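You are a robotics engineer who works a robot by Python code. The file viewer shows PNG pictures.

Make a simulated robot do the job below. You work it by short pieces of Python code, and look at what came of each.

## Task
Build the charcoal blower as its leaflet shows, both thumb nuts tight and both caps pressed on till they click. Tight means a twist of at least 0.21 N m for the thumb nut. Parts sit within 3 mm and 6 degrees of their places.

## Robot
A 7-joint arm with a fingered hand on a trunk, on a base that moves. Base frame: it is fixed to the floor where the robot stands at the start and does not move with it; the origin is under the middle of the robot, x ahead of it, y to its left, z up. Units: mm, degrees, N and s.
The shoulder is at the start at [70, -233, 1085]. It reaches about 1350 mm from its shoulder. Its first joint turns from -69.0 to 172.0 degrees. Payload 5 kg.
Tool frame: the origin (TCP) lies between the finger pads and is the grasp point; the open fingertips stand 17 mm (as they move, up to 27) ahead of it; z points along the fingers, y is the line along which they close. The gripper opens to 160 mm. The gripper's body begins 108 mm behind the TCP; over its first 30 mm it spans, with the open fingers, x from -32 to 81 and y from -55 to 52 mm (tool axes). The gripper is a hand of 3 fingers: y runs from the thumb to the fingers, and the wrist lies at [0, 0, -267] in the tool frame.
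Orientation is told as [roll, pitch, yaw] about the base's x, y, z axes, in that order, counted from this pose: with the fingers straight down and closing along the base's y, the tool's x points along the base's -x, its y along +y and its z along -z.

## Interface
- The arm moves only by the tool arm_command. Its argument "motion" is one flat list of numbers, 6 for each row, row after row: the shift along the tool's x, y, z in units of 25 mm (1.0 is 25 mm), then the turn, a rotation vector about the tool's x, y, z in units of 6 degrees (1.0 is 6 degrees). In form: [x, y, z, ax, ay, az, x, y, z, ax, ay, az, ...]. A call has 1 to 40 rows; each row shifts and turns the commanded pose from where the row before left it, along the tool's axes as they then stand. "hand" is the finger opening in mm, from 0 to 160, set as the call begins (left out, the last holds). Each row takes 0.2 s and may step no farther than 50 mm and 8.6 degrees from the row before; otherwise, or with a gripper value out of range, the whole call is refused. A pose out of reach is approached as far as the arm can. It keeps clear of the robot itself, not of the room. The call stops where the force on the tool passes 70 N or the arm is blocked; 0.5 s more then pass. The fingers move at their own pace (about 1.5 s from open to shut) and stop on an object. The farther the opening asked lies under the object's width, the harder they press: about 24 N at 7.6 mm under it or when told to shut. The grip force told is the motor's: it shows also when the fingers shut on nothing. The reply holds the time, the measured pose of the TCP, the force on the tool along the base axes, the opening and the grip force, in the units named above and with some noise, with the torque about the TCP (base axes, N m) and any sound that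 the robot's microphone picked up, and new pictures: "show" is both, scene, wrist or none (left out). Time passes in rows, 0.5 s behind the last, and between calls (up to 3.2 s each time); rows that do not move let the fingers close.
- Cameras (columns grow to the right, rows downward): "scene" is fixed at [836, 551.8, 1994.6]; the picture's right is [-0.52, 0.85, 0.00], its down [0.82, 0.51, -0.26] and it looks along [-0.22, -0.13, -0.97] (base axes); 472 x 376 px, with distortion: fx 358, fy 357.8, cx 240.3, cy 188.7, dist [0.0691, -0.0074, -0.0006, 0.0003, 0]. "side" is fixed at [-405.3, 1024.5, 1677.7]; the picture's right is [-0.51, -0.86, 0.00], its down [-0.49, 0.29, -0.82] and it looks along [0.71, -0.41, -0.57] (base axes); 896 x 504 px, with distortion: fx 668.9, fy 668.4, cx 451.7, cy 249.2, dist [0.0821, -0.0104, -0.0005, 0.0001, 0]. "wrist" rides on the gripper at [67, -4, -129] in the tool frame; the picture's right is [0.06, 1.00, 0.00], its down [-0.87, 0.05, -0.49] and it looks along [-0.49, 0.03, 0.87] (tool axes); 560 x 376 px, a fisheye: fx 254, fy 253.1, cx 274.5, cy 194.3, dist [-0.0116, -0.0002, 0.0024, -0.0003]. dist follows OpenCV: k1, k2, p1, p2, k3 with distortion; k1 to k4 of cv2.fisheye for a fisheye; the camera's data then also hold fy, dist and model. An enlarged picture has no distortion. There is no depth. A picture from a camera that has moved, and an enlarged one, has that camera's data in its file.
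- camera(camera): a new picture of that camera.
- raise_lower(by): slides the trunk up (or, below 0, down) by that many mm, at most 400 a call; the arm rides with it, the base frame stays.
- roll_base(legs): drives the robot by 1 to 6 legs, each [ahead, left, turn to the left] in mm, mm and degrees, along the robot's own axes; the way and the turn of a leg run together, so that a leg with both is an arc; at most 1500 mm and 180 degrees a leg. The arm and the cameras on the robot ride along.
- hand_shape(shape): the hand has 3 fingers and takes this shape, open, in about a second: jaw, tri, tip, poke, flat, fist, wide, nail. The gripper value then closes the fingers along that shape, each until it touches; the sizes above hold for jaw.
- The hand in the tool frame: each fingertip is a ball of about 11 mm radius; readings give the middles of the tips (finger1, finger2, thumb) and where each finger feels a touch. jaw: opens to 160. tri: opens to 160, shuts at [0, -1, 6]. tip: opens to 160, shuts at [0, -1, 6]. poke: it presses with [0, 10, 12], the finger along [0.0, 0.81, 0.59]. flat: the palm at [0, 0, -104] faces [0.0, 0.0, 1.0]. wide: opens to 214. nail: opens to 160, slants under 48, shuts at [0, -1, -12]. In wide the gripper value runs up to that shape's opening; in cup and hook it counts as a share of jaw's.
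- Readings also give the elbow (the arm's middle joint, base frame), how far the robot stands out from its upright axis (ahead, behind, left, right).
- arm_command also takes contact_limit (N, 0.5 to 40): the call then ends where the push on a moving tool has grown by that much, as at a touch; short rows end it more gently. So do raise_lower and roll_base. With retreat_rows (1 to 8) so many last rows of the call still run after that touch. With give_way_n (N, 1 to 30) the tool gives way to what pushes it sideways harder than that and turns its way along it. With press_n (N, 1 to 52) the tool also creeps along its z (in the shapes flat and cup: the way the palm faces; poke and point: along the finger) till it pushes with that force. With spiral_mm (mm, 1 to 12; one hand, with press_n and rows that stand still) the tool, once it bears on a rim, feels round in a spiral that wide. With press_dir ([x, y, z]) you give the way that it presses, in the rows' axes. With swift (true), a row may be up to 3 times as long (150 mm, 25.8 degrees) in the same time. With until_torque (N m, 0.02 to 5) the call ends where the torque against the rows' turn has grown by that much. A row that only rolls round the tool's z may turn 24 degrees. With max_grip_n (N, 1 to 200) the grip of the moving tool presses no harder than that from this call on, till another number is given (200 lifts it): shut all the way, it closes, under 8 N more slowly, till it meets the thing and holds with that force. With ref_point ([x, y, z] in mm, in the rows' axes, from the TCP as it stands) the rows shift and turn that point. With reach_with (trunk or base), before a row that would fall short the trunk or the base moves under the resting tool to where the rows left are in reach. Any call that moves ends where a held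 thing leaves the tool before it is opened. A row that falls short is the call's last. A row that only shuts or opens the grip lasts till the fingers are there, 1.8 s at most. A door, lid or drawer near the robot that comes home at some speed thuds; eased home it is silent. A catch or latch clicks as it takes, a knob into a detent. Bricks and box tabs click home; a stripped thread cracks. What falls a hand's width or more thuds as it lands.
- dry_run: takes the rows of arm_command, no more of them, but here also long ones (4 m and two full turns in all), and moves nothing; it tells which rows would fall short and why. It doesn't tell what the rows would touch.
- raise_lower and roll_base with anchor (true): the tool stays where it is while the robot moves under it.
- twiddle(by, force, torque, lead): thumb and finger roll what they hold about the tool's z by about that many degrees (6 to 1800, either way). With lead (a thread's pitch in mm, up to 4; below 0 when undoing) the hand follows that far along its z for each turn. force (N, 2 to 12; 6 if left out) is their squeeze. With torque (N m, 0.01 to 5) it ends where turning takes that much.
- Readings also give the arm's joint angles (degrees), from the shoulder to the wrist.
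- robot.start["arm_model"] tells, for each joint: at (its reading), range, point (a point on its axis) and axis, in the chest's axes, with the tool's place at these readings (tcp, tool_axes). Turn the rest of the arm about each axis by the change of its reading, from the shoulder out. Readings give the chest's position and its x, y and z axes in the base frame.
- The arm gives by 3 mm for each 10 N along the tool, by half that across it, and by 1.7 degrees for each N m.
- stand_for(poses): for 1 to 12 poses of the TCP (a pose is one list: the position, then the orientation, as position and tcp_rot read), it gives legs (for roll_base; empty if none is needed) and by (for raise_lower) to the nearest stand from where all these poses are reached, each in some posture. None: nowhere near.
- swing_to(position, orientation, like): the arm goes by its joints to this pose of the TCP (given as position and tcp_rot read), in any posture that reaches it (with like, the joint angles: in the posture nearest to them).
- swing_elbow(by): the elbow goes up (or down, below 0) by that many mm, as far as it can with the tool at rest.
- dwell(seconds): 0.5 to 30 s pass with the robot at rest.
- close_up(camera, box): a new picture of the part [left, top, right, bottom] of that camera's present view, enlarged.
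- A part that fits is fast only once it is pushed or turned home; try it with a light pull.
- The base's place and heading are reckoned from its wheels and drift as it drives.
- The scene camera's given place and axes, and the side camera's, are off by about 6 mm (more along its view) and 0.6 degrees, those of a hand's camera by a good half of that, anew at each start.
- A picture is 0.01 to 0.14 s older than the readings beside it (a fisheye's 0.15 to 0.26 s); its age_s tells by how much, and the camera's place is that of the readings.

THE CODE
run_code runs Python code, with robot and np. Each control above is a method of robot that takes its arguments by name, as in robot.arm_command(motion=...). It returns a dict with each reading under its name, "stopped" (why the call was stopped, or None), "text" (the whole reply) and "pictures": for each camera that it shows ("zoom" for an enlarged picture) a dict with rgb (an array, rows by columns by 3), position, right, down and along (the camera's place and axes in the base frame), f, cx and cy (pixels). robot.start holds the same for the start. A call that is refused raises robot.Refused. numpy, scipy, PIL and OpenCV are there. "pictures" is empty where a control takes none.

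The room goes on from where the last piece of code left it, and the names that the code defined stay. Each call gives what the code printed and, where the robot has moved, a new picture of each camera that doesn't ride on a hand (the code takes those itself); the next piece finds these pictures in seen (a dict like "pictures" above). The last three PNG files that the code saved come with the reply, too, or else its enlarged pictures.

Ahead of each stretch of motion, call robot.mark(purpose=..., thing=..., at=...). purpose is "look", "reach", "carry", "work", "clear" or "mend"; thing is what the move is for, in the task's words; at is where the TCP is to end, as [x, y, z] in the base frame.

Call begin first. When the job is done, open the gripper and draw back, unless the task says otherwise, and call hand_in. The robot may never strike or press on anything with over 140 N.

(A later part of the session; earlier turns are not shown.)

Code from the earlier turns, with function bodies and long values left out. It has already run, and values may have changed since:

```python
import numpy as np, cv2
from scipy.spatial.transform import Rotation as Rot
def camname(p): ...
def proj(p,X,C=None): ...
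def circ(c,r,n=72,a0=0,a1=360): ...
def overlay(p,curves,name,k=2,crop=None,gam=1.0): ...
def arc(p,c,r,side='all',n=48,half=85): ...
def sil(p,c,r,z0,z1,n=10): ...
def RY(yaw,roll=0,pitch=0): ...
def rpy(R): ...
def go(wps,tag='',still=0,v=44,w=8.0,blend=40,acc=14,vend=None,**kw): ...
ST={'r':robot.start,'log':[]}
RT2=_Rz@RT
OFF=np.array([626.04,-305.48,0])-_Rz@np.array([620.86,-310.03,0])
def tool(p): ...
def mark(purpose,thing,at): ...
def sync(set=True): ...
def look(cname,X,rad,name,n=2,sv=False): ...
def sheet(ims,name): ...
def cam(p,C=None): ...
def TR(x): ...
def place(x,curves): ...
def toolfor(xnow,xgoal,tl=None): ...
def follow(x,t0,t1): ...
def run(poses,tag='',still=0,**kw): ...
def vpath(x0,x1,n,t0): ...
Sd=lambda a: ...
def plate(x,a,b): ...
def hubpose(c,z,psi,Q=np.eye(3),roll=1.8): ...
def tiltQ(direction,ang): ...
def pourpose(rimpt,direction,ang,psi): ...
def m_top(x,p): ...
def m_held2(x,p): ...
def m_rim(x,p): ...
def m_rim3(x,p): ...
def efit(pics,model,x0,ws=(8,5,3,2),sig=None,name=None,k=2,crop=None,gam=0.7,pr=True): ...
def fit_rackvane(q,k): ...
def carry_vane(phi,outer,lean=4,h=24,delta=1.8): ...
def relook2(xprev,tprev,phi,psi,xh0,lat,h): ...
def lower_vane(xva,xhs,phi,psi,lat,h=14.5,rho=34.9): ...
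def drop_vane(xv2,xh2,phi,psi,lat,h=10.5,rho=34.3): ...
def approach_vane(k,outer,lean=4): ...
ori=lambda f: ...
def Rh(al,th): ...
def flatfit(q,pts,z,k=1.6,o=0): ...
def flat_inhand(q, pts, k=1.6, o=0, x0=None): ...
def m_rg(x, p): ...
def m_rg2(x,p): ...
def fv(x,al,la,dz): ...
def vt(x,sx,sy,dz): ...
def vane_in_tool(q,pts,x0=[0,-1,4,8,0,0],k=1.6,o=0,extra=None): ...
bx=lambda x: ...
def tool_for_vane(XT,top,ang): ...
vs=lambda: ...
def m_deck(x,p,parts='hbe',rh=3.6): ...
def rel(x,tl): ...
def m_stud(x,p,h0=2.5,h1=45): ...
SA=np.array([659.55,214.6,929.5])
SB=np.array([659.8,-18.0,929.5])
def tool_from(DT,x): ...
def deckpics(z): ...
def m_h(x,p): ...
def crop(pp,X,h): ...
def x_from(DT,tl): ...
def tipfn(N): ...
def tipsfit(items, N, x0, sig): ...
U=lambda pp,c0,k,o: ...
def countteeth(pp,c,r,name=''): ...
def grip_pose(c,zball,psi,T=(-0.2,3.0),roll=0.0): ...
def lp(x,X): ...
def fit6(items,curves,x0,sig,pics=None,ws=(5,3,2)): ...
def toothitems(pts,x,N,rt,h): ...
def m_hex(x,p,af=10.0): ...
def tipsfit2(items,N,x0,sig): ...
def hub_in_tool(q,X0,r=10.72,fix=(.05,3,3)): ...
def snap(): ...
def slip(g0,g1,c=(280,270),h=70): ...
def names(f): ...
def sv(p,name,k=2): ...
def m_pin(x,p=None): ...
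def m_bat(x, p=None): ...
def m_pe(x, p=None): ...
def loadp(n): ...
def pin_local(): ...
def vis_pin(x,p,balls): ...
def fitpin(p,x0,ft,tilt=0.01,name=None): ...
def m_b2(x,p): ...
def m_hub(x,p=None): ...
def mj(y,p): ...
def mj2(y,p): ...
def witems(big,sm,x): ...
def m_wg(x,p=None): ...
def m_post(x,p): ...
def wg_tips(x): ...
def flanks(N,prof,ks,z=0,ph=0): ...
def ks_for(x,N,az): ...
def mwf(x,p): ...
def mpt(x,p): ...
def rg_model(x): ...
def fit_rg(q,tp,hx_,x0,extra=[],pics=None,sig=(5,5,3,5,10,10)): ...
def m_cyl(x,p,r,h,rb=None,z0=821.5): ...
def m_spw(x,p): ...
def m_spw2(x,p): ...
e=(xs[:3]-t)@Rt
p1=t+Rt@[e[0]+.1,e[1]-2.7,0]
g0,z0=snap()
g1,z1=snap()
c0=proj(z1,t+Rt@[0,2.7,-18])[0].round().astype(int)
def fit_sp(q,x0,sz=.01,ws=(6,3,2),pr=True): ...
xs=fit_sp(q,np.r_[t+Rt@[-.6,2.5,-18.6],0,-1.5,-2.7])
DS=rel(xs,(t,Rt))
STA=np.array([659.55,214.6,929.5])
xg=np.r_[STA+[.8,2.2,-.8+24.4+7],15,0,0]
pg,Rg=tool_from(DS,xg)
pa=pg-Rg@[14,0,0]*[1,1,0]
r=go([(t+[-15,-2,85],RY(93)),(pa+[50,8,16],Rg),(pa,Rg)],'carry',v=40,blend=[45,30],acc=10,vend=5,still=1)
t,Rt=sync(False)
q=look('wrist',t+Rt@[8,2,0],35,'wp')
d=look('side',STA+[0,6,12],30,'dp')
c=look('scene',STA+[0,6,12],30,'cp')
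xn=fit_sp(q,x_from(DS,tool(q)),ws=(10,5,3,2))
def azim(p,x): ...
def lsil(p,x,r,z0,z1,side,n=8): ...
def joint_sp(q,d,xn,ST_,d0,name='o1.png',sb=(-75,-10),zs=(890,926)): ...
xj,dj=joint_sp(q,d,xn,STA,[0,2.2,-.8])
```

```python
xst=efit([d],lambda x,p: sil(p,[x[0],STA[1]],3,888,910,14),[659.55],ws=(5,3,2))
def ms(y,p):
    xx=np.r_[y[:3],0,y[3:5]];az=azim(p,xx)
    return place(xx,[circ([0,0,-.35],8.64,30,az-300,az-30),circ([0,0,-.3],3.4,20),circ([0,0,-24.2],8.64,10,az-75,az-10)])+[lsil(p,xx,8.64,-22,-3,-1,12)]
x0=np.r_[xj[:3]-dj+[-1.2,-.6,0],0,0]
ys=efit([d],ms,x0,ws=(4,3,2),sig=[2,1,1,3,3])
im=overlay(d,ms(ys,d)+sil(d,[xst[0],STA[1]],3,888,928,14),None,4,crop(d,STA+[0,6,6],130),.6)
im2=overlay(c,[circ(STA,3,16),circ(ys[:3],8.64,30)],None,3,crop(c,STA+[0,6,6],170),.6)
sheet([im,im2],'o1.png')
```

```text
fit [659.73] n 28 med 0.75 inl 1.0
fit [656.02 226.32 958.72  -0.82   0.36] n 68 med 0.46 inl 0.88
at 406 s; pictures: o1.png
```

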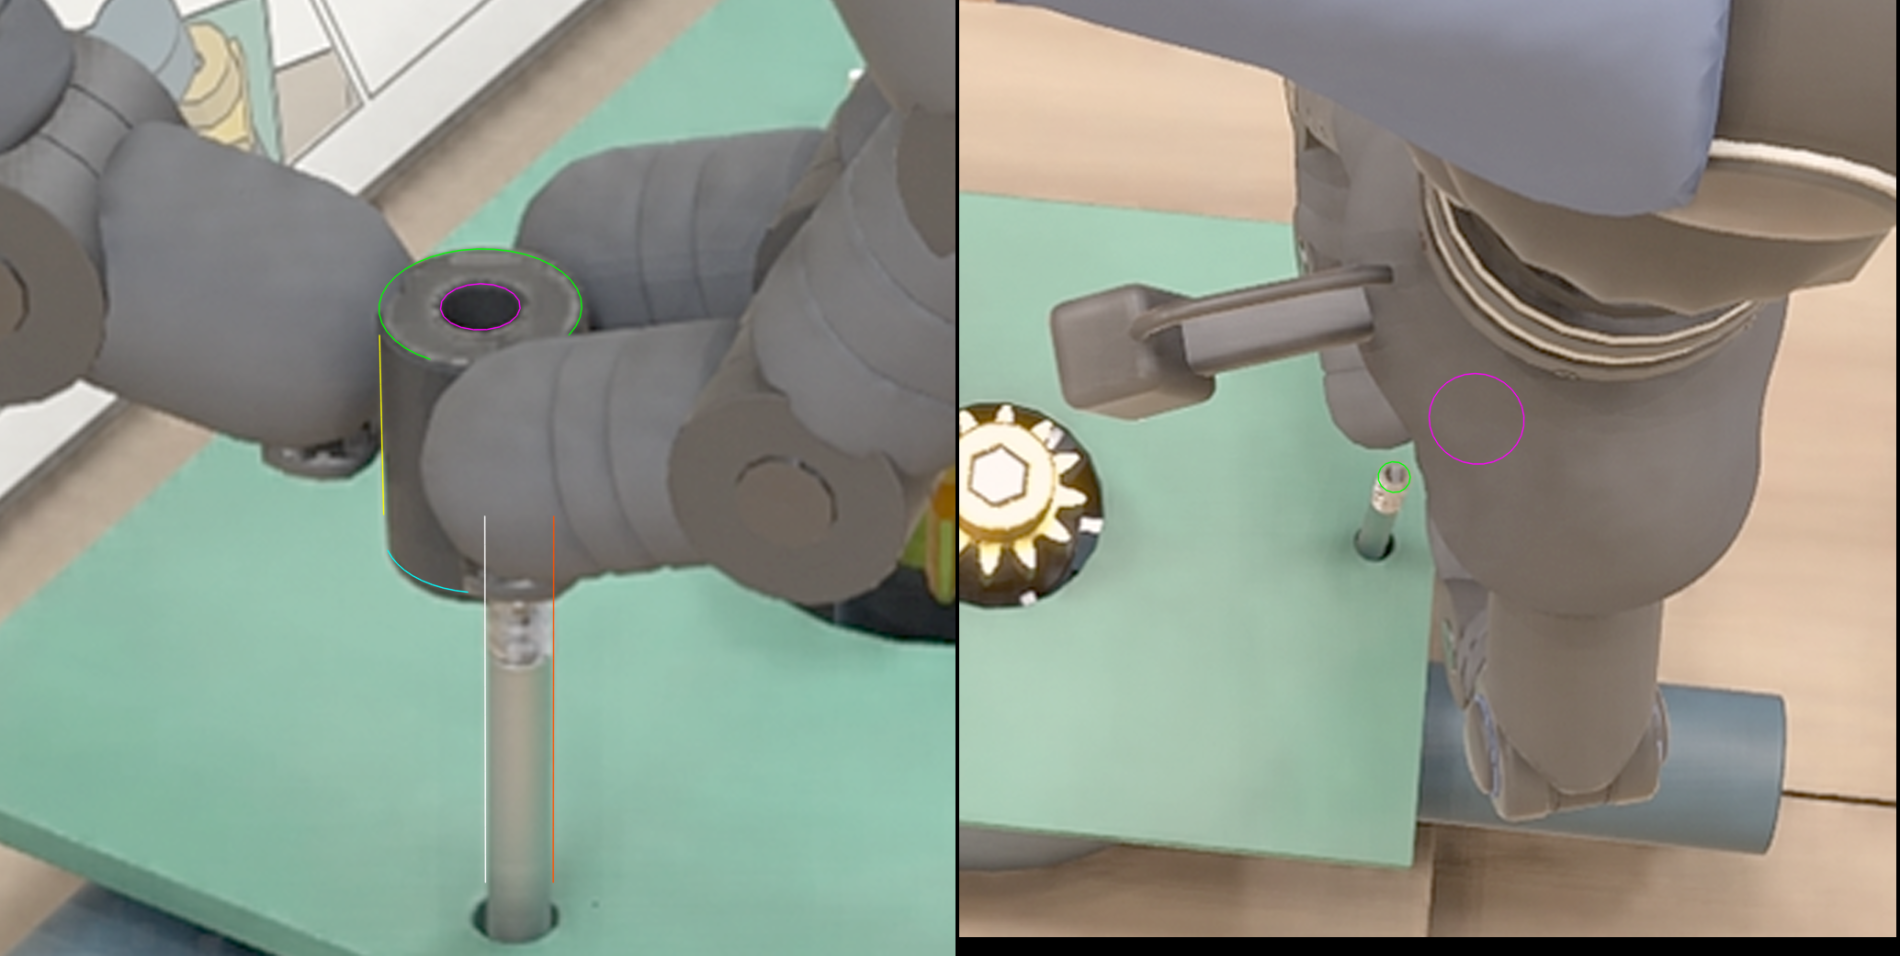

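```python
q_old=q
q=look('wrist',t+Rt@[8,2,0],35,'wp'); d=look('side',STA+[0,6,12],30,'dp')
print(tool(q)[0],tool(q_old)[0],q['age_s'],d['age_s'],np.abs(q['rgb'].astype(float)-q_old['rgb']).mean())
w=robot.camera(camera='wrist'); print({k:v for k,v in w.items() if k!='pictures'})
```

```text
[658.00051574 229.41263729 940.12510068] [658.00051574 229.41263729 940.12510068] 0.215 0.111 6.755651573129252
{'stopped': None, 'text': 'taken', 'taken': ''}
at 406 s; pictures: 1241_zoom.png, 1242_zoom.png, 1243_zoom.png
```

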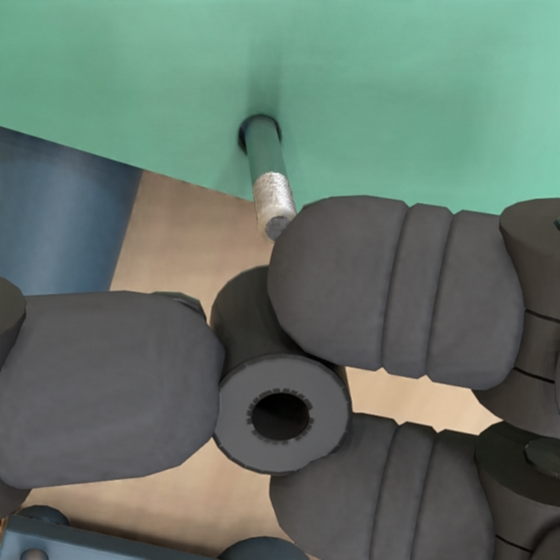

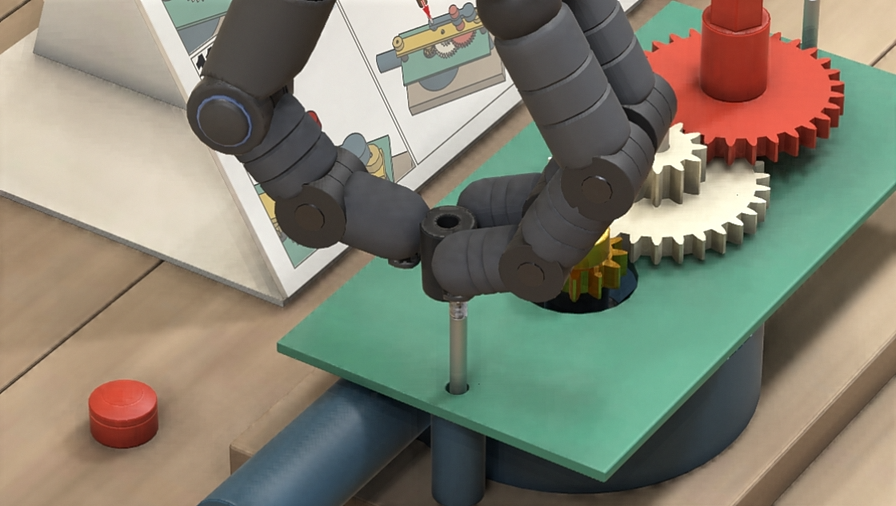

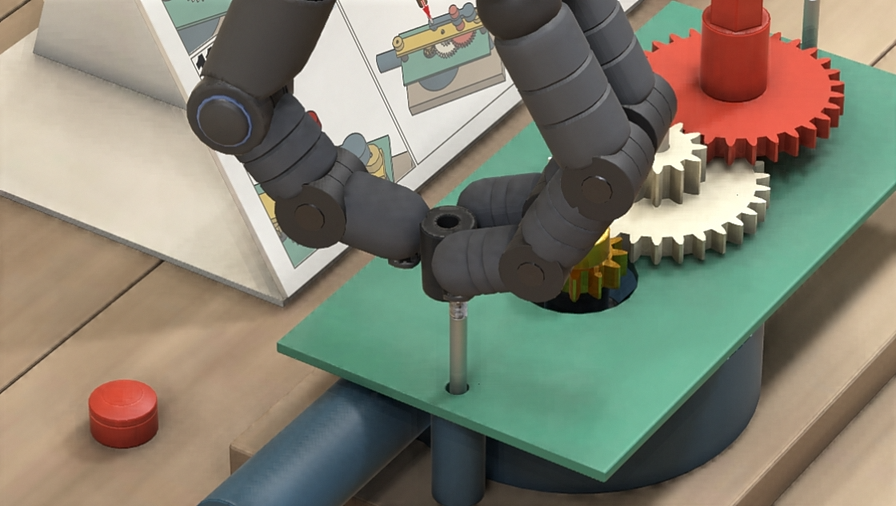

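```python
t,Rt=tool(q); ST['cmd']=(t,ST['cmd'][1])
xnow=np.r_[xj[:3],0,-1.2,.4]; xgo=np.r_[xj[:3]+[3.6,-11.6,-1.8],0,0,0]
p1,R1=toolfor(xnow,xgo,(t,ST['cmd'][1])); print(p1-t,rpy(R1))
r=go([(p1,R1)],'over',v=8,acc=4,still=2)
t,Rt=sync(False)
q=look('wrist',t+Rt@[8,2,0],35,'wp'); d=look('side',STA+[0,0,12],30,'dp')
xn=follow(xnow,tool(q_old),tool(q))
def joint_sp(q,d,xn,ST_,d0,name='o1.png',zs=(887,900),sz=.7):
    def mj(y,p):
        xx=np.r_[y[:3],0,y[3:5]]
        if camname(p)=='wrist':
            az=azim(p,xx)
            return place(xx,[circ([0,0,-.35],8.64,36),circ([0,0,-.3],3.4,20),circ([0,0,-24.2],8.64,14,az+10,az+70)])+sil(p,ST_+y[5:8],2.85,zs[0]+y[7],zs[1]+y[7],14)+[arc(p,np.r_[ST_[:2],884.7]+y[5:8],2.85,'front',24,70)]
        return ms(np.r_[y[:3]-y[5:8],y[3:5]],p)
    y=efit([q,d],mj,np.r_[xn[:3],xn[4:6],d0],ws=(7,4,3,2),sig=[2,2,sz,2,2,3,3,1.5],name=name,k=2.6,crop=[(150,90,410,500),crop(d,ST_+[0,0,12],130)])
    xx=np.r_[y[:3],0,y[3:5]];b=place(xx,[np.array([[0,0,-24.4]])])[0][0]
    print('bottom-stud',(b-ST_-y[5:8]).round(2),'tilt',y[3:5].round(2));return xx,y[5:8]
STA=np.array([659.7,214.6,929.5])
xj2,dj2=joint_sp(q,d,xn,STA,xn[:3]-(STA+[0,0,27.4]))
```

```text
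[  3.74131102 -11.17632339  -1.77419722] [  3.99167113  -1.61016516 105.24736368]
over t 407.5 p [660.4 218.7 938.6] rpy [  4.1  -1.8 105.2] F [ 0.6 -0.2 -0.6] T [-0.03 -0.03 -0.04] w 4.3 g 4.0  ['mean force: [0.49, -0.19, 0.18]', 'touch: [[7.3, 7.4, -11.8], [-9.4, 7.5, -9.6], [-1.9, -5.7, -13.2]]']
true [660.7 218.5 938.6] [  3.98  -1.84 105.09] -cmd [-1.   0.3  0.3] -read [ 0.3 -0.2  0. ]
fit [659.79 217.32 958.9    0.42   0.05   1.37   1.46   2.09] n 167 med 0.47 inl 0.78
bottom-stud [-1.3   1.44  2.91] tilt [0.42 0.05]
at 408 s; pictures: scene, side, o1.png
```

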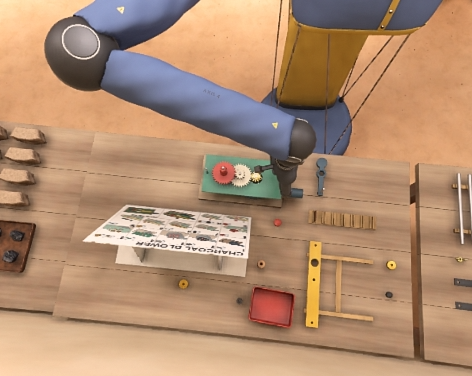

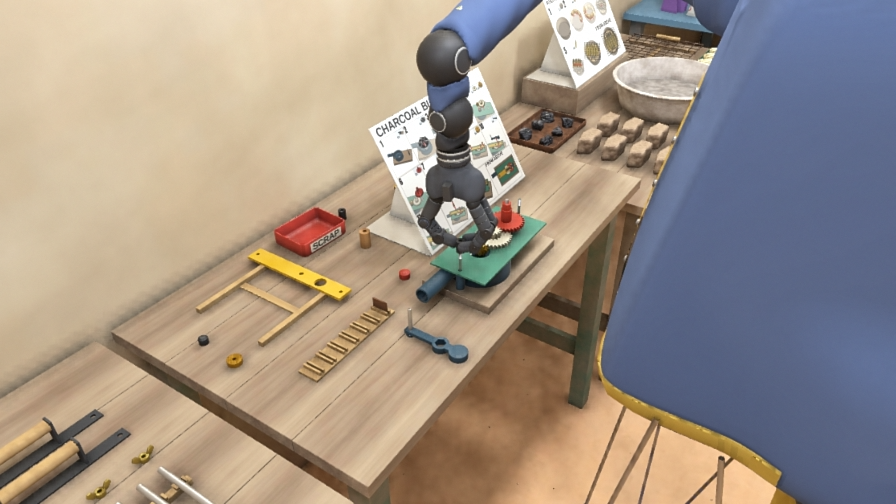

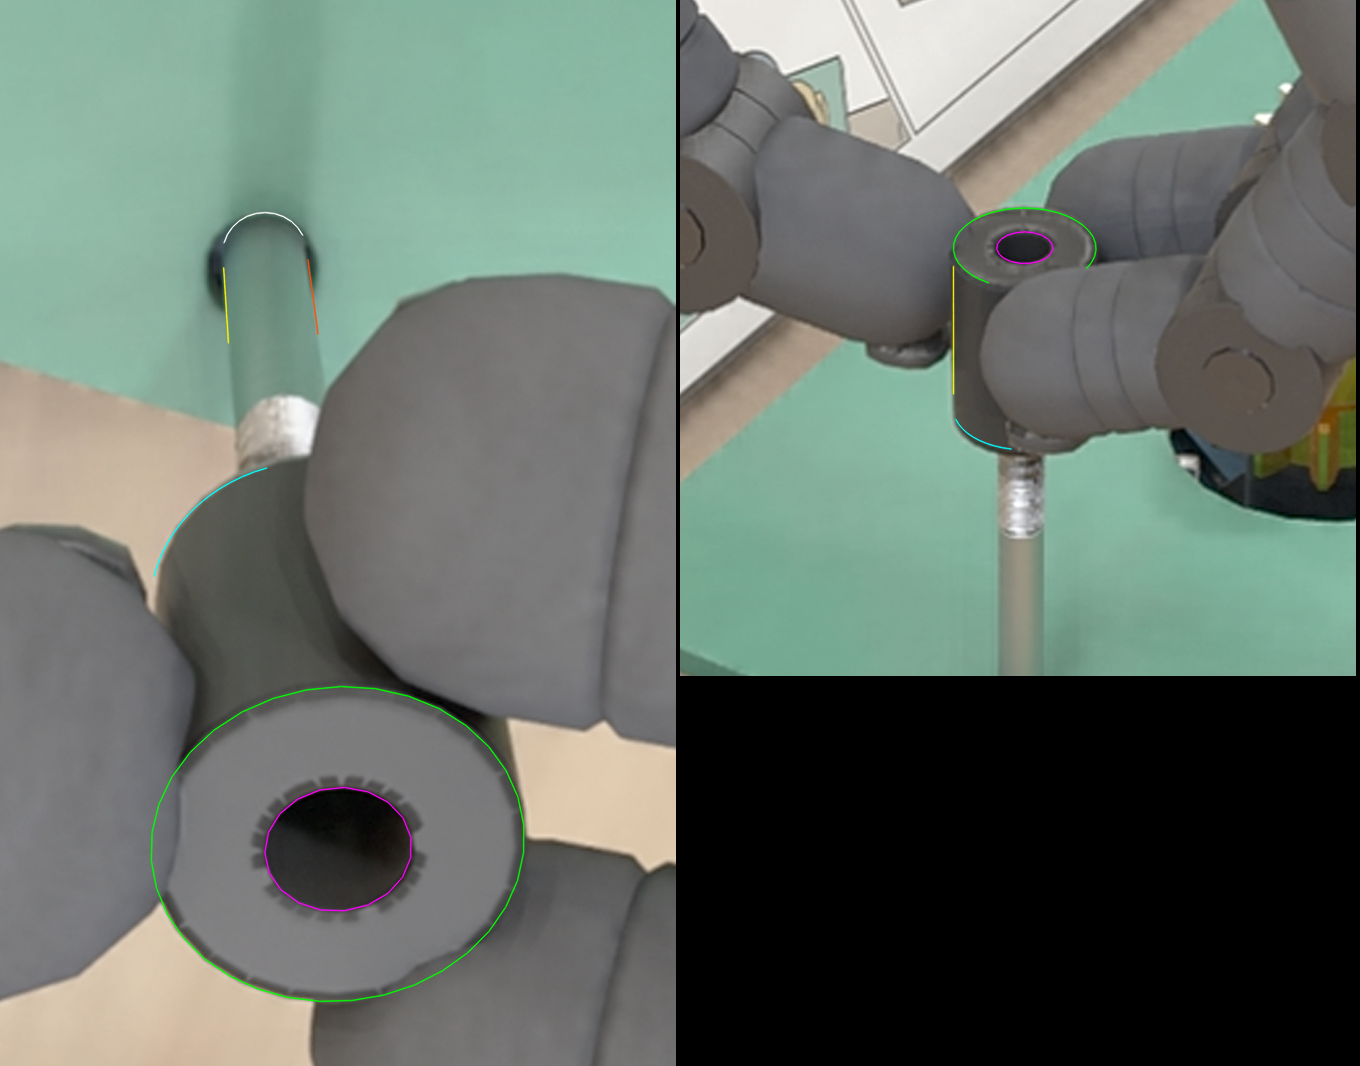

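```python
zt=efit([d],lambda x,p:[arc(p,[STA[0],STA[1],x[0]],2.9,'front',24,60)],[912.],ws=(8,4,2))[0]
def joint_sp(q,d,xn,ST_,d0,name='o1.png',zs=(887,908),sz=.7,zt=zt):
    def mj(y,p):
        xx=np.r_[y[:3],0,y[3:5]]
        if camname(p)=='wrist':
            az=azim(p,xx)
            return place(xx,[circ([0,0,-.35],8.64,36),circ([0,0,-.3],3.4,20),circ([0,0,-24.4],8.64,14,az+10,az+70)])+sil(p,ST_+y[5:8],2.85,zs[0]+y[7],zs[1]+y[7],14)+[arc(p,np.r_[ST_[:2],zt]+y[5:8],2.9,'front',30,60)]
        return ms(np.r_[y[:3]-y[5:8],y[3:5]],p)
    y=efit([q,d],mj,np.r_[xn[:3],xn[4:6],d0],ws=(7,4,3,2),sig=[2,2,sz,2,2,3,3,1.5],name=name,k=2.6,crop=[(150,90,410,500),crop(d,ST_+[0,0,12],130)])
    xx=np.r_[y[:3],0,y[3:5]];b=place(xx,[np.array([[0,0,-24.4]])])[0][0]
    print('bottom-stud',(b-ST_-y[5:8]).round(2),'tilt',y[3:5].round(2));return xx,y[5:8]
xj2,dj2=joint_sp(q,d,xj2,STA,dj2+[-.3,.8,0])
```

```text
fit [914.72] n 12 med 0.29 inl 0.75
fit [659.8  217.3  958.94   0.5    0.16   1.29   1.58   2.23] n 173 med 0.4 inl 0.8
bottom-stud [-1.26  1.33  2.81] tilt [0.5  0.16]
at 408 s; pictures: o1.png
```

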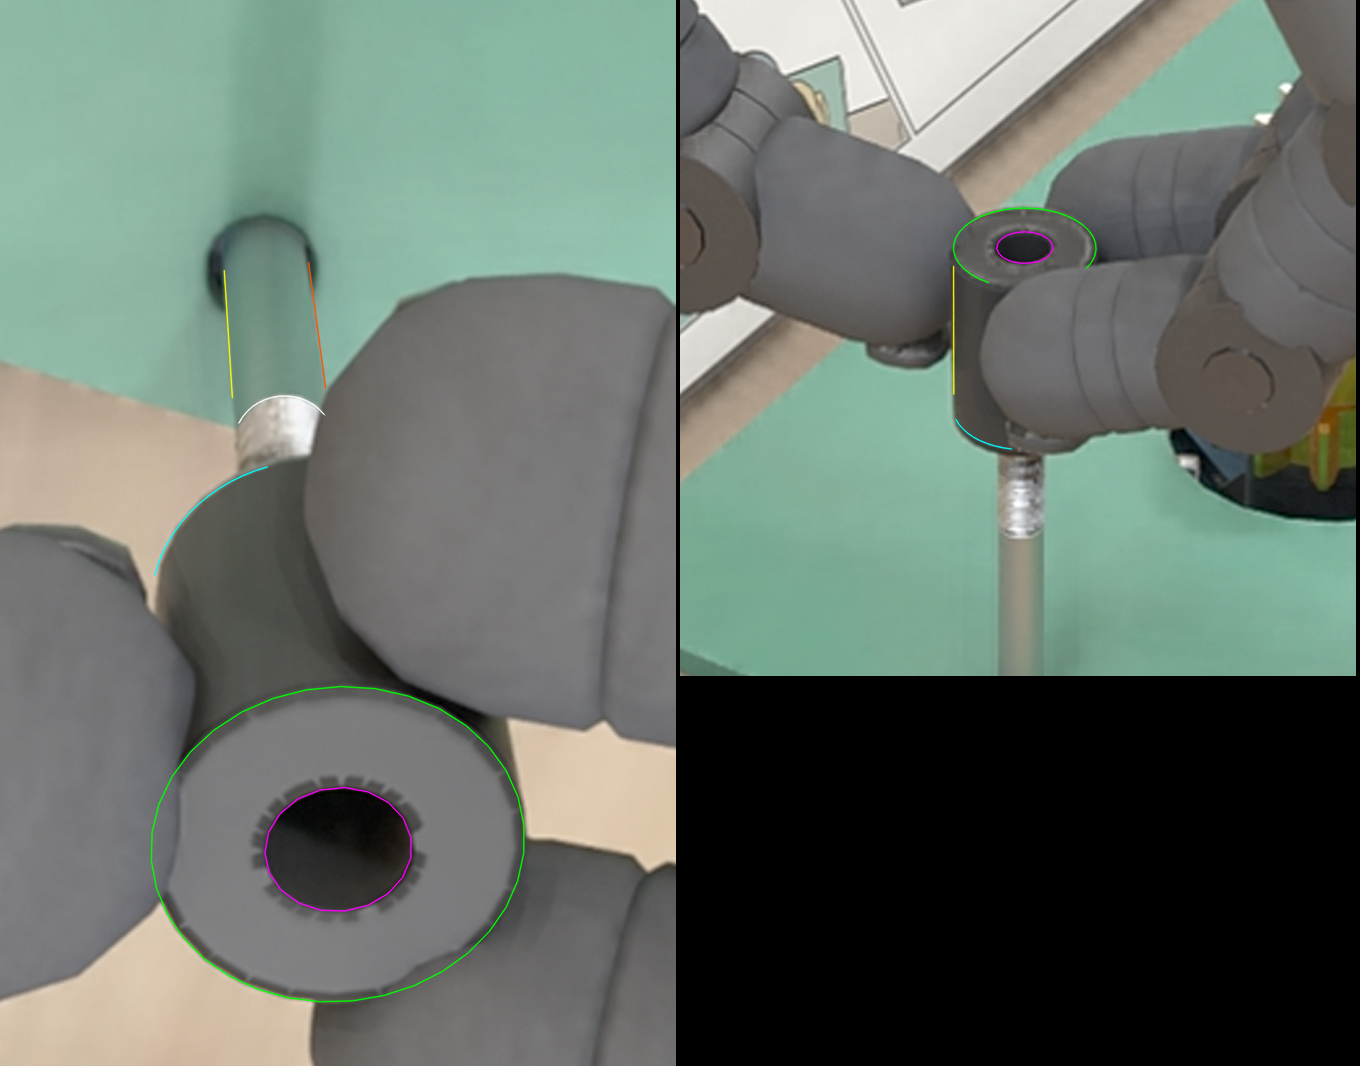

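```python
t,Rt=tool(q); Rc=ST['cmd'][1]; ST['cmd']=(t,Rc)
p1=t+[1.1,-1.2,0]
mark('work','spacer',p1-[0,0,47])
zs=[.5,2,3.8,5.8,8,11,15,20,25,30,35,40,43.5,46,47.6]
r=run([(p1-[0,0,z_],Rc) for z_ in zs],'insert',contact_limit=2.5)
t2,Rt2=sync(False); print('travel',t[2]-t2[2])
d=look('side',STA-[0,0,25],40,'dp'); q=look('wrist',t2+Rt2@[0,2,-14],35,'wp')
sheet([overlay(q,[],None,1.4,gam=.7),overlay(d,[],None,2.4,crop(d,STA-[0,0,25],170),.6)],'o1.png')
```

```text
insert t 409.9 p [662.6 219.  919.4] rpy [  4.1  -1.8 105.2] F [-0.4  0.8  0. ] T [ 0.01 -0.02 -0.02] w 4.5 g 3.9 STOP stopped in row 10: the force on the tool changed by as much as was asked; the commanded pose now lies on the row's line, as far along as the tool got ['touch: [[6.9, 8.1, -11.6], [-9.1, 5.4, -9.5], [-0.9, -6.0, -12.1]]']
true [661.9 217.9 920.1] [  4.06  -1.73 105.27] -cmd [0.1 0.5 0.7] -read [-0.7 -1.1  0.7]
travel 18.518362051308713
at 410 s; pictures: scene, side, o1.png
```

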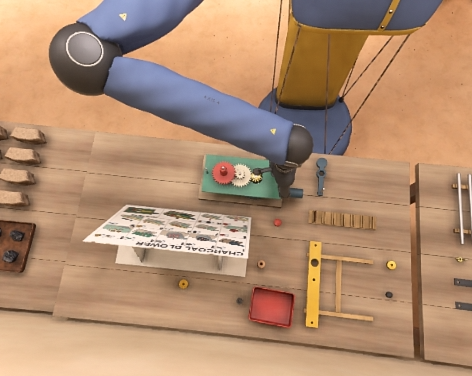

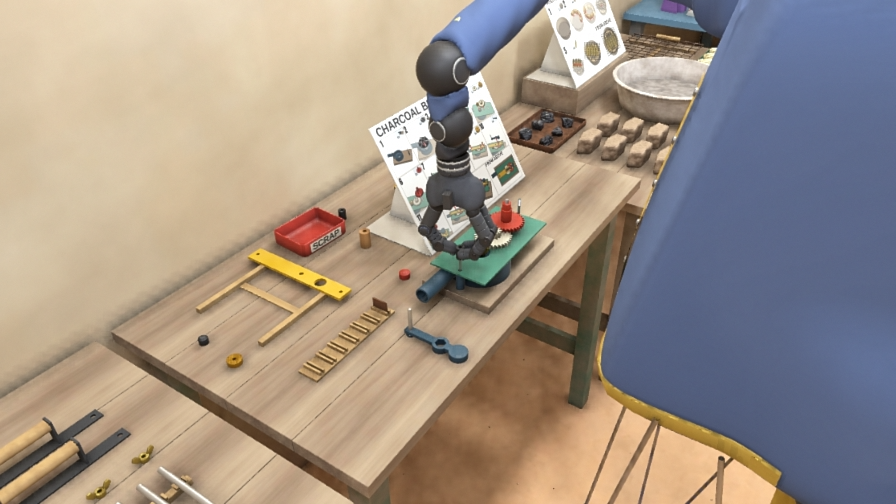

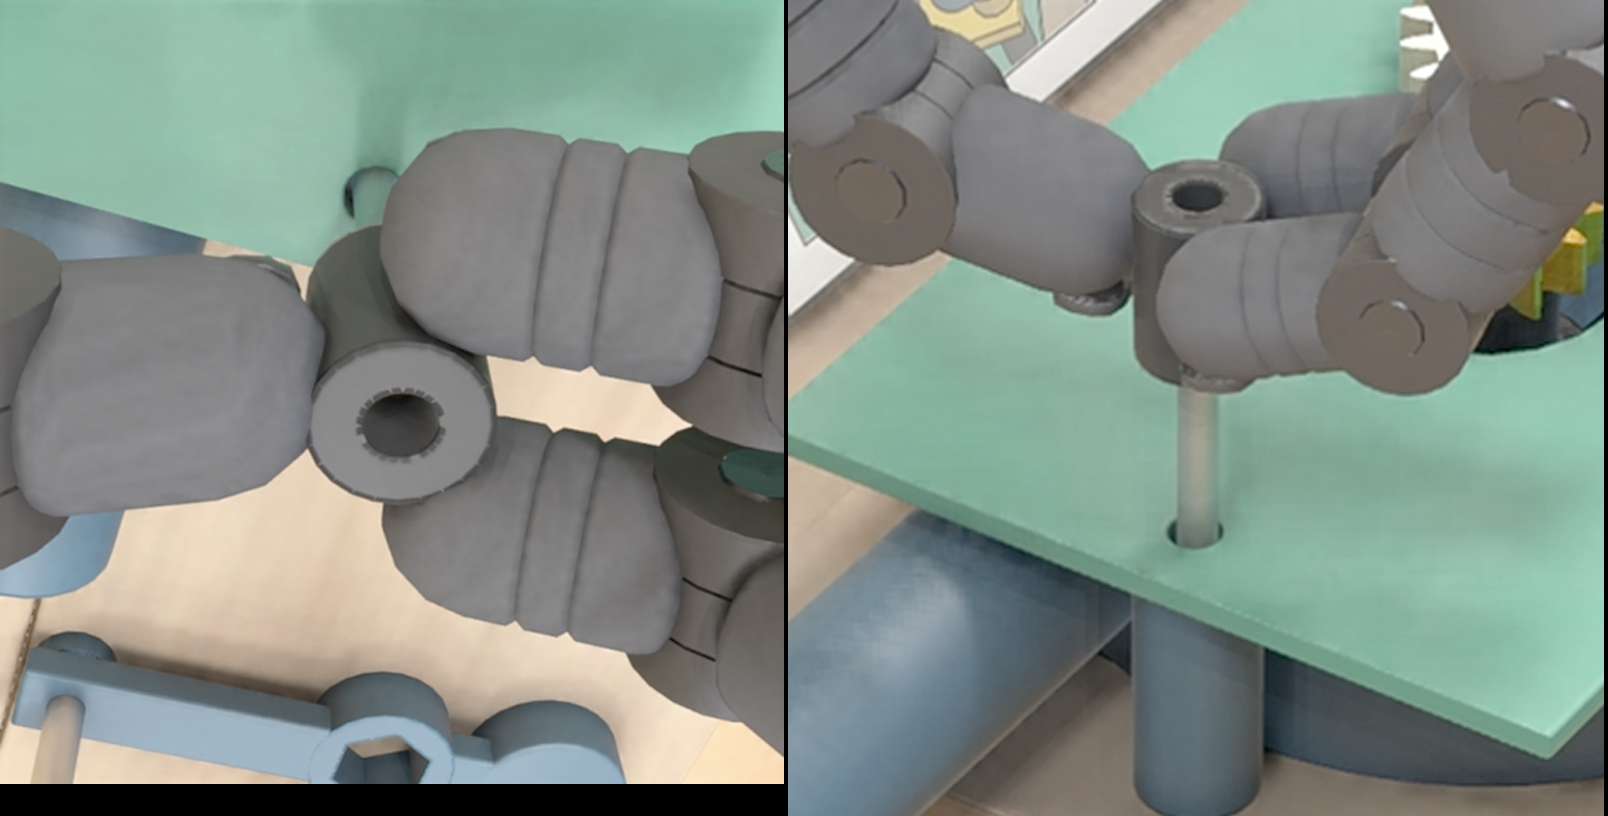

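```python
p1=ST['cmd'][0].copy(); Rc=ST['cmd'][1]
zs=[3,8,13,18,22.5,26,28.3]
r=run([(p1-[0,0,z_],Rc) for z_ in zs],'insert',contact_limit=4)
t3,Rt3=sync(False); print('travel',t[2]-t3[2])
d=look('side',STA-[0,0,30],40,'dp')
overlay(d,[circ([*STA[:2],909.1],8.64)],'o1.png',2.4,crop(d,STA-[0,0,30],170),.6);
# arm clearance at the far spacer
am=robot.start['arm_model']; print(am)
```

```text
insert t 411.0 p [661.9 218.5 918. ] rpy [  4.1  -1.8 105.2] F [-0.3  1.4  0.1] T [ 0.02 -0.01  0.  ] w 4.8 g 4.2 STOP stopped in row 3: the force on the tool changed by as much as was asked; the commanded pose now lies on the row's line, as far along as the tool got ['touch: [[6.7, 6.8, -12.8], [-9.3, 5.9, -9.7], [-0.8, -5.9, -12.2]]']
true [661.5 216.4 918.8] [  4.05  -1.81 105.17] -cmd [-0.3 -0.9  0.8] -read [-0.4 -2.   0.8]
travel 19.82728534247508
{'at': [121.7, 24.28, -108.39, 93.99, -83.75, 28.01, 66.59], 'range': [[-66.0, 170.0], [-23.0, 147.0], [-147.0, 147.0], [2.0, 144.0], [-84.0, 84.0], [-115.0, 115.0], [-172.0, 172.0]], 'point': [[64.8, -142.1, 1.3], [64.8, -230.1, 1.5], [195.0, -299.1, 83.1], [517.8, -427.6, 270.9], [736.1, -62.7, 247.8], [777.4, -80.7, 165.1], [777.9, -81.0, 110.1]], 'axis': [[0.0, -1.0, 0.0029], [0.5296, -0.0025, -0.8483], [0.7732, -0.4098, 0.4839], [-0.3925, 0.2901, 0.8728], [0.806, -0.3487, 0.4784], [0.3977, 0.9175, -0.0014], [0.0085, -0.0052, -1.0]], 'slides': [False, False, False, False, False, False, False], 'tcp': [779.7, -82.1, -101.6], 'tool_axes': [[-1.0, 0.0003, -0.0085], [0.0004, 1.0, -0.0052], [0.0085, -0.0052, -1.0]]}
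at 411 s; pictures: scene, side, o1.png
```

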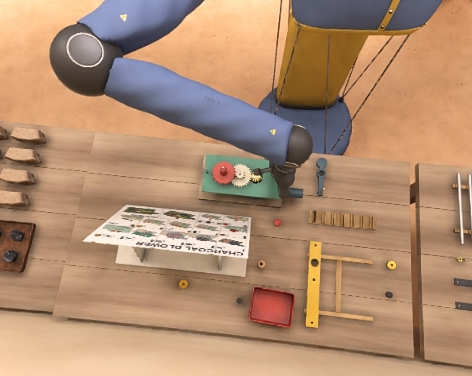

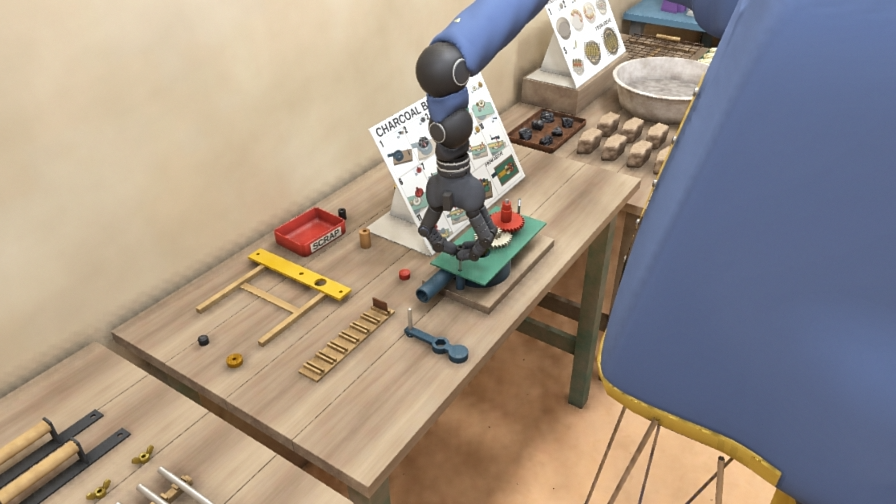

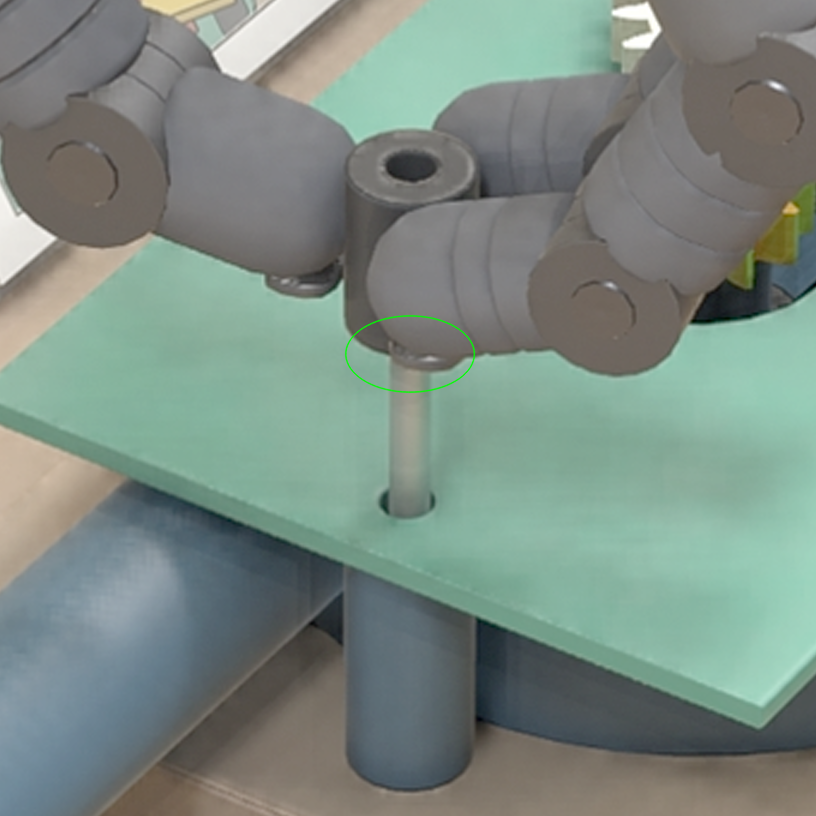

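```python
q=look('wrist',t3+Rt3@[4,2,-6],35,'wp'); d=look('side',STA+[0,0,-5],30,'dp')
xn=follow(xj2,(t,Rt),tool(q))
def mj(y,p):
    xx=np.r_[y[:3],0,y[3:5]]
    if camname(p)=='wrist':
        az=azim(p,xx)
        return place(xx,[circ([0,0,-.35],8.64,36),circ([0,0,-.3],3.4,20),circ([0,0,-24.4],8.64,14,az+10,az+70)])+[lsil(p,np.r_[STA+y[5:8],0,0,0],2.85,-43,-35,1,8),arc(p,np.r_[STA[:2],884.7]+y[5:8],2.95,'front',24,50)]
    return ms(np.r_[y[:3]-y[5:8],y[3:5]],p)
y=efit([q,d],mj,np.r_[xn[:3],xn[4:6],dj2],ws=(7,4,3,2),sig=[2,2,1,2,2,3,3,1.5],name='o1.png',k=2.8,crop=[(150,90,410,470),crop(d,STA+[0,0,-8],130)])
xx=np.r_[y[:3],0,y[3:5]];b=place(xx,[np.array([[0,0,-24.4]])])[0][0]
print('bottom-stud',(b-STA-y[5:8]).round(2),'top',(y[:3]-STA-y[5:8]).round(2),'tilt',y[3:5].round(2),(y[:3]-tool(q)[0])@tool(q)[1])
```

```text
fit [660.37 216.08 940.06   0.82  -0.95   0.47   2.     0.17] n 157 med 0.48 inl 0.75
bottom-stud [  0.61  -0.18 -14.01] top [ 0.2  -0.53 10.39] tilt [ 0.82 -0.95] [ -0.62347195   2.72437758 -21.12744967]
at 411 s; pictures: o1.png
```

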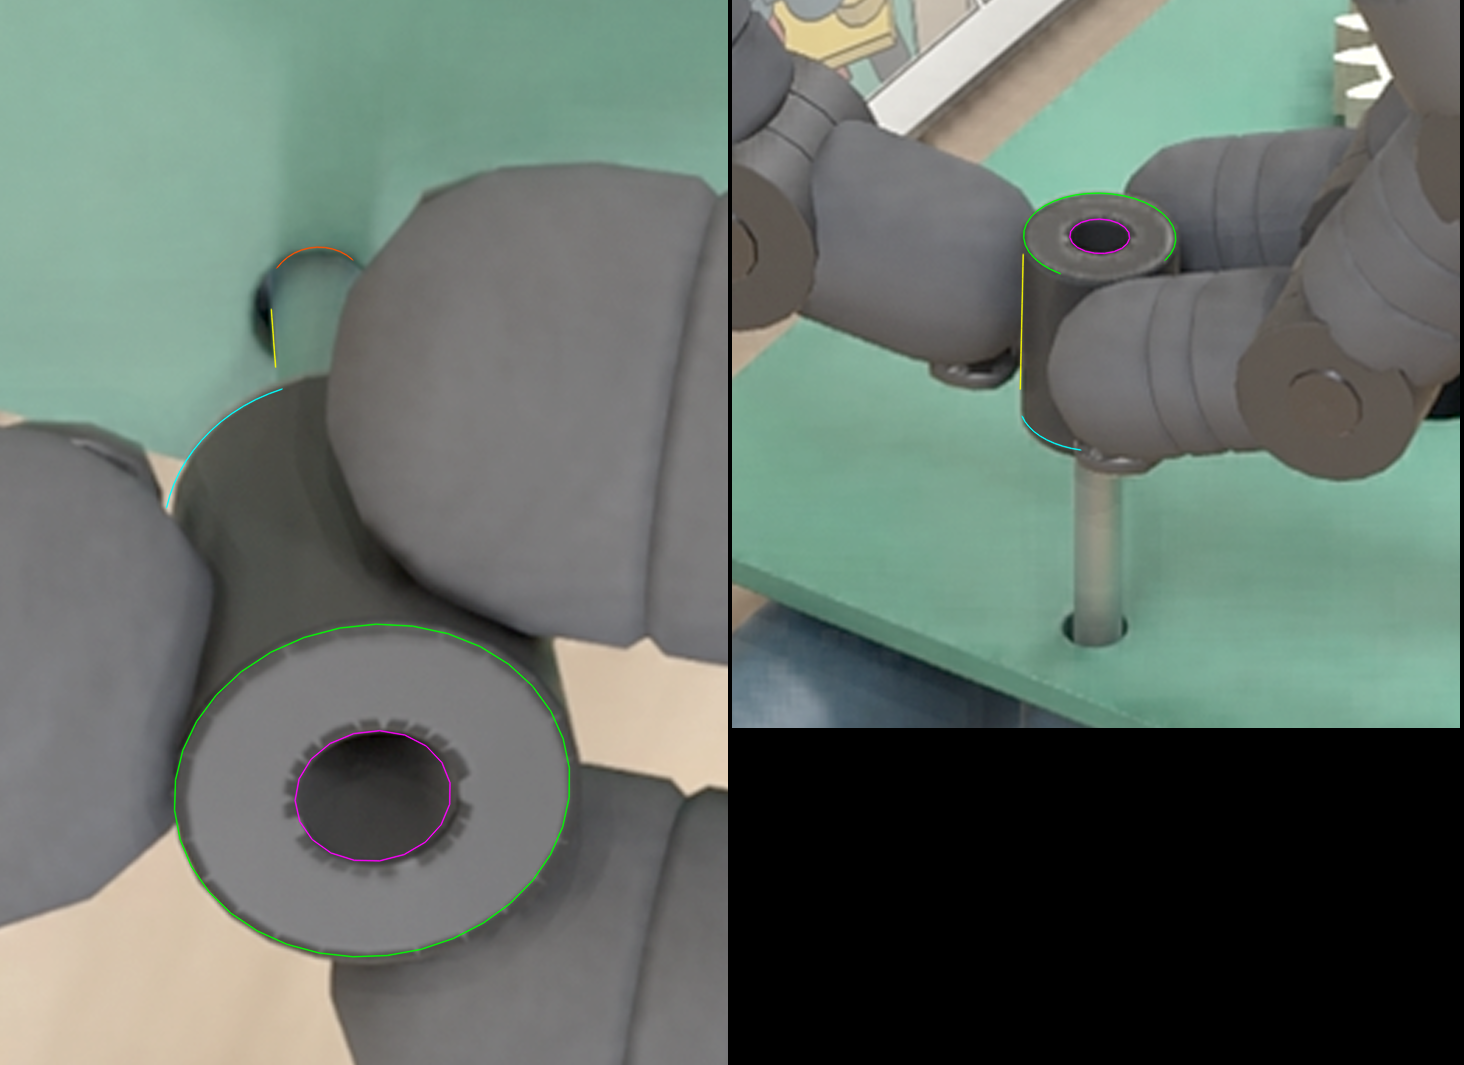

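```python
p1=ST['cmd'][0]+[-.6,.6,0]; Rc=ST['cmd'][1]
zs=[-.5,.8,3,7,12,17,22,26,28.5,30]
r=run([(p1-[0,0,z_],Rc) for z_ in zs],'insert',contact_limit=4)
t3,Rt3=sync(False); print('travel',t[2]-t3[2])
d=look('side',STA-[0,0,30],40,'dp')
overlay(d,[circ([*STA[:2],909.1],8.64)],'o1.png',2.4,crop(d,STA-[0,0,30],170),.6);
```

```text
insert t 413.3 p [661.1 218.4 888. ] rpy [  4.1  -1.8 105.2] F [-0.3  0.3  0.4] T [ 0.   -0.01  0.  ] w 4.5 g 3.3  ['touch: [[7.5, 6.0, -12.5], [-7.9, 5.8, -10.3], [-1.2, -6.4, -12.1]]']
true [661.3 217.3 887.2] [  4.12  -1.8  105.25] -cmd [ 0.1 -0.6 -0.8] -read [ 0.2 -1.1 -0.8]
travel 51.423832524626505
at 413 s; pictures: scene, side, o1.png
```

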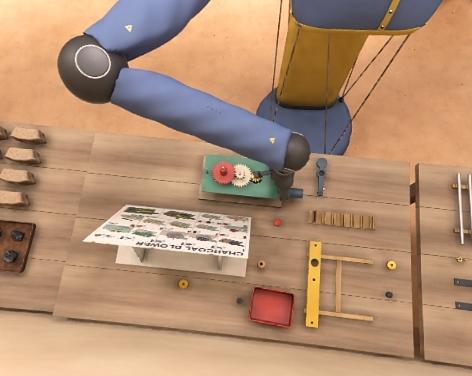

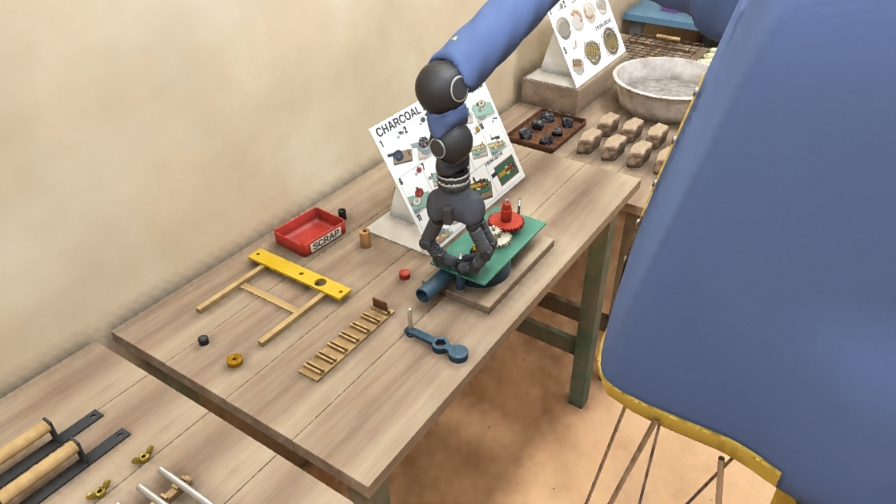

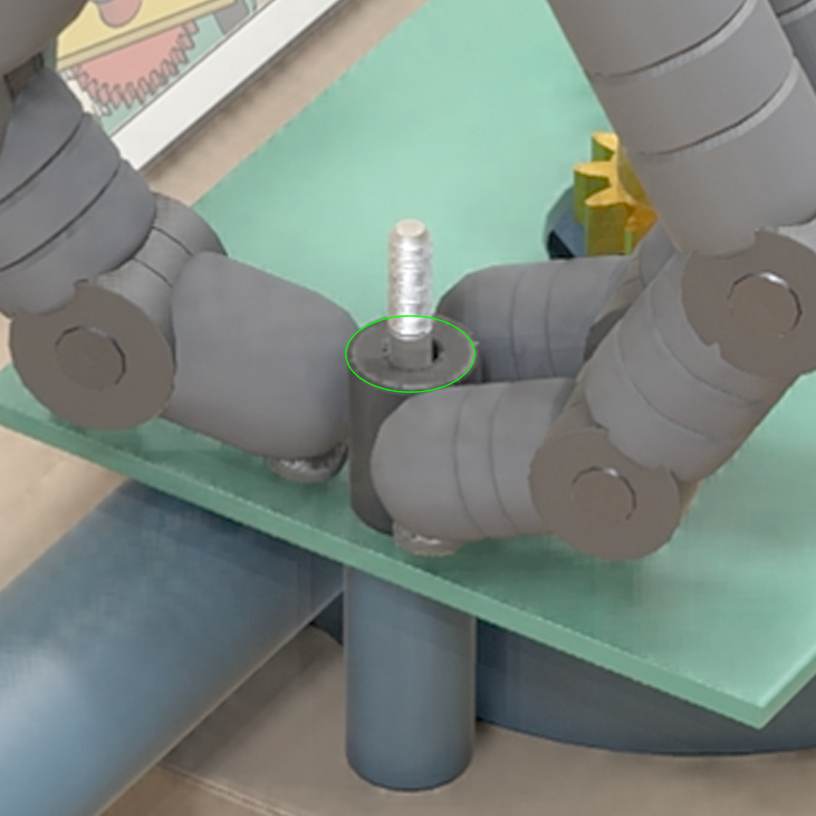

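```python
c=look('scene',[950,0,900],260,'cl'); d=look('side',[900,100,950],260,'dl')
def fk(r):
    am=robot.start['arm_model'];J=np.array(r['joint_angles'] if 'joint_angles' in r else r['joint angles'])
    Rr=np.eye(3);tt=np.zeros(3);pts=[]
    for i in range(7):
        p_=Rr@np.array(am['point'][i])+tt;ax=Rr@np.array(am['axis'][i]);pts.append(p_)
        Q=Rot.from_rotvec(ax/np.linalg.norm(ax)*np.radians(J[i]-am['at'][i])).as_matrix();Rr=Q@Rr;tt=Q@(tt-p_)+p_
    pts.append(Rr@np.array(am['tcp'])+tt)
    A=np.array(r['chest_axes'] if 'chest_axes' in r else r['chest axes']).T;cp=np.array(r['chest_position'] if 'chest_position' in r else r['chest position'])
    return np.array([RT2@(A@p_+cp)+OFF for p_ in pts])
print([k for k in r.keys()])
print(fk(r).round(0)); print(fk(ST['log'][120]).round(0))
L=np.array([[781,140,822],[925,140,1095],[925,-270,1095],[781,-270,822],[781,140,822]])
Bs=np.array([[781,140,823],[965,140,823],[965,-270,823]])
overlay(c,[L,Bs,circ([1012,-48,836],13)],'o1.png',3,gam=.8); overlay(d,[L,Bs],'o2.png',1.7,gam=.8);
```

```text
['stopped', 'text', 't', 'position', 'tcp_rot', 'contact_force', 'torque', 'grip_width', 'grasp_force', 'shape', 'fingertips', 'touch', 'joint angles', 'elbow', "joints allow a turn about the tool's z of", 'trunk travel left (down, up)', 'robot x, y, heading', 'stands out', 'chest position', 'chest axes', 'pictures']
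[[ 178.  241. 1415.]
 [ 183.  153. 1415.]
 [ 314.   47. 1421.]
 [ 642. -173. 1419.]
 [ 698.  214. 1250.]
 [ 679.  217. 1158.]
 [ 675.  217. 1104.]
 [ 659.  219.  892.]]
[[ 180.  242. 1419.]
 [ 185.  154. 1419.]
 [ 341.   91. 1426.]
 [ 718.  -27. 1423.]
 [ 926.  291. 1231.]
 [ 932.  289. 1137.]
 [ 932.  289. 1082.]
 [ 934.  289.  870.]]
at 413 s; pictures: o1.png, o2.png
```

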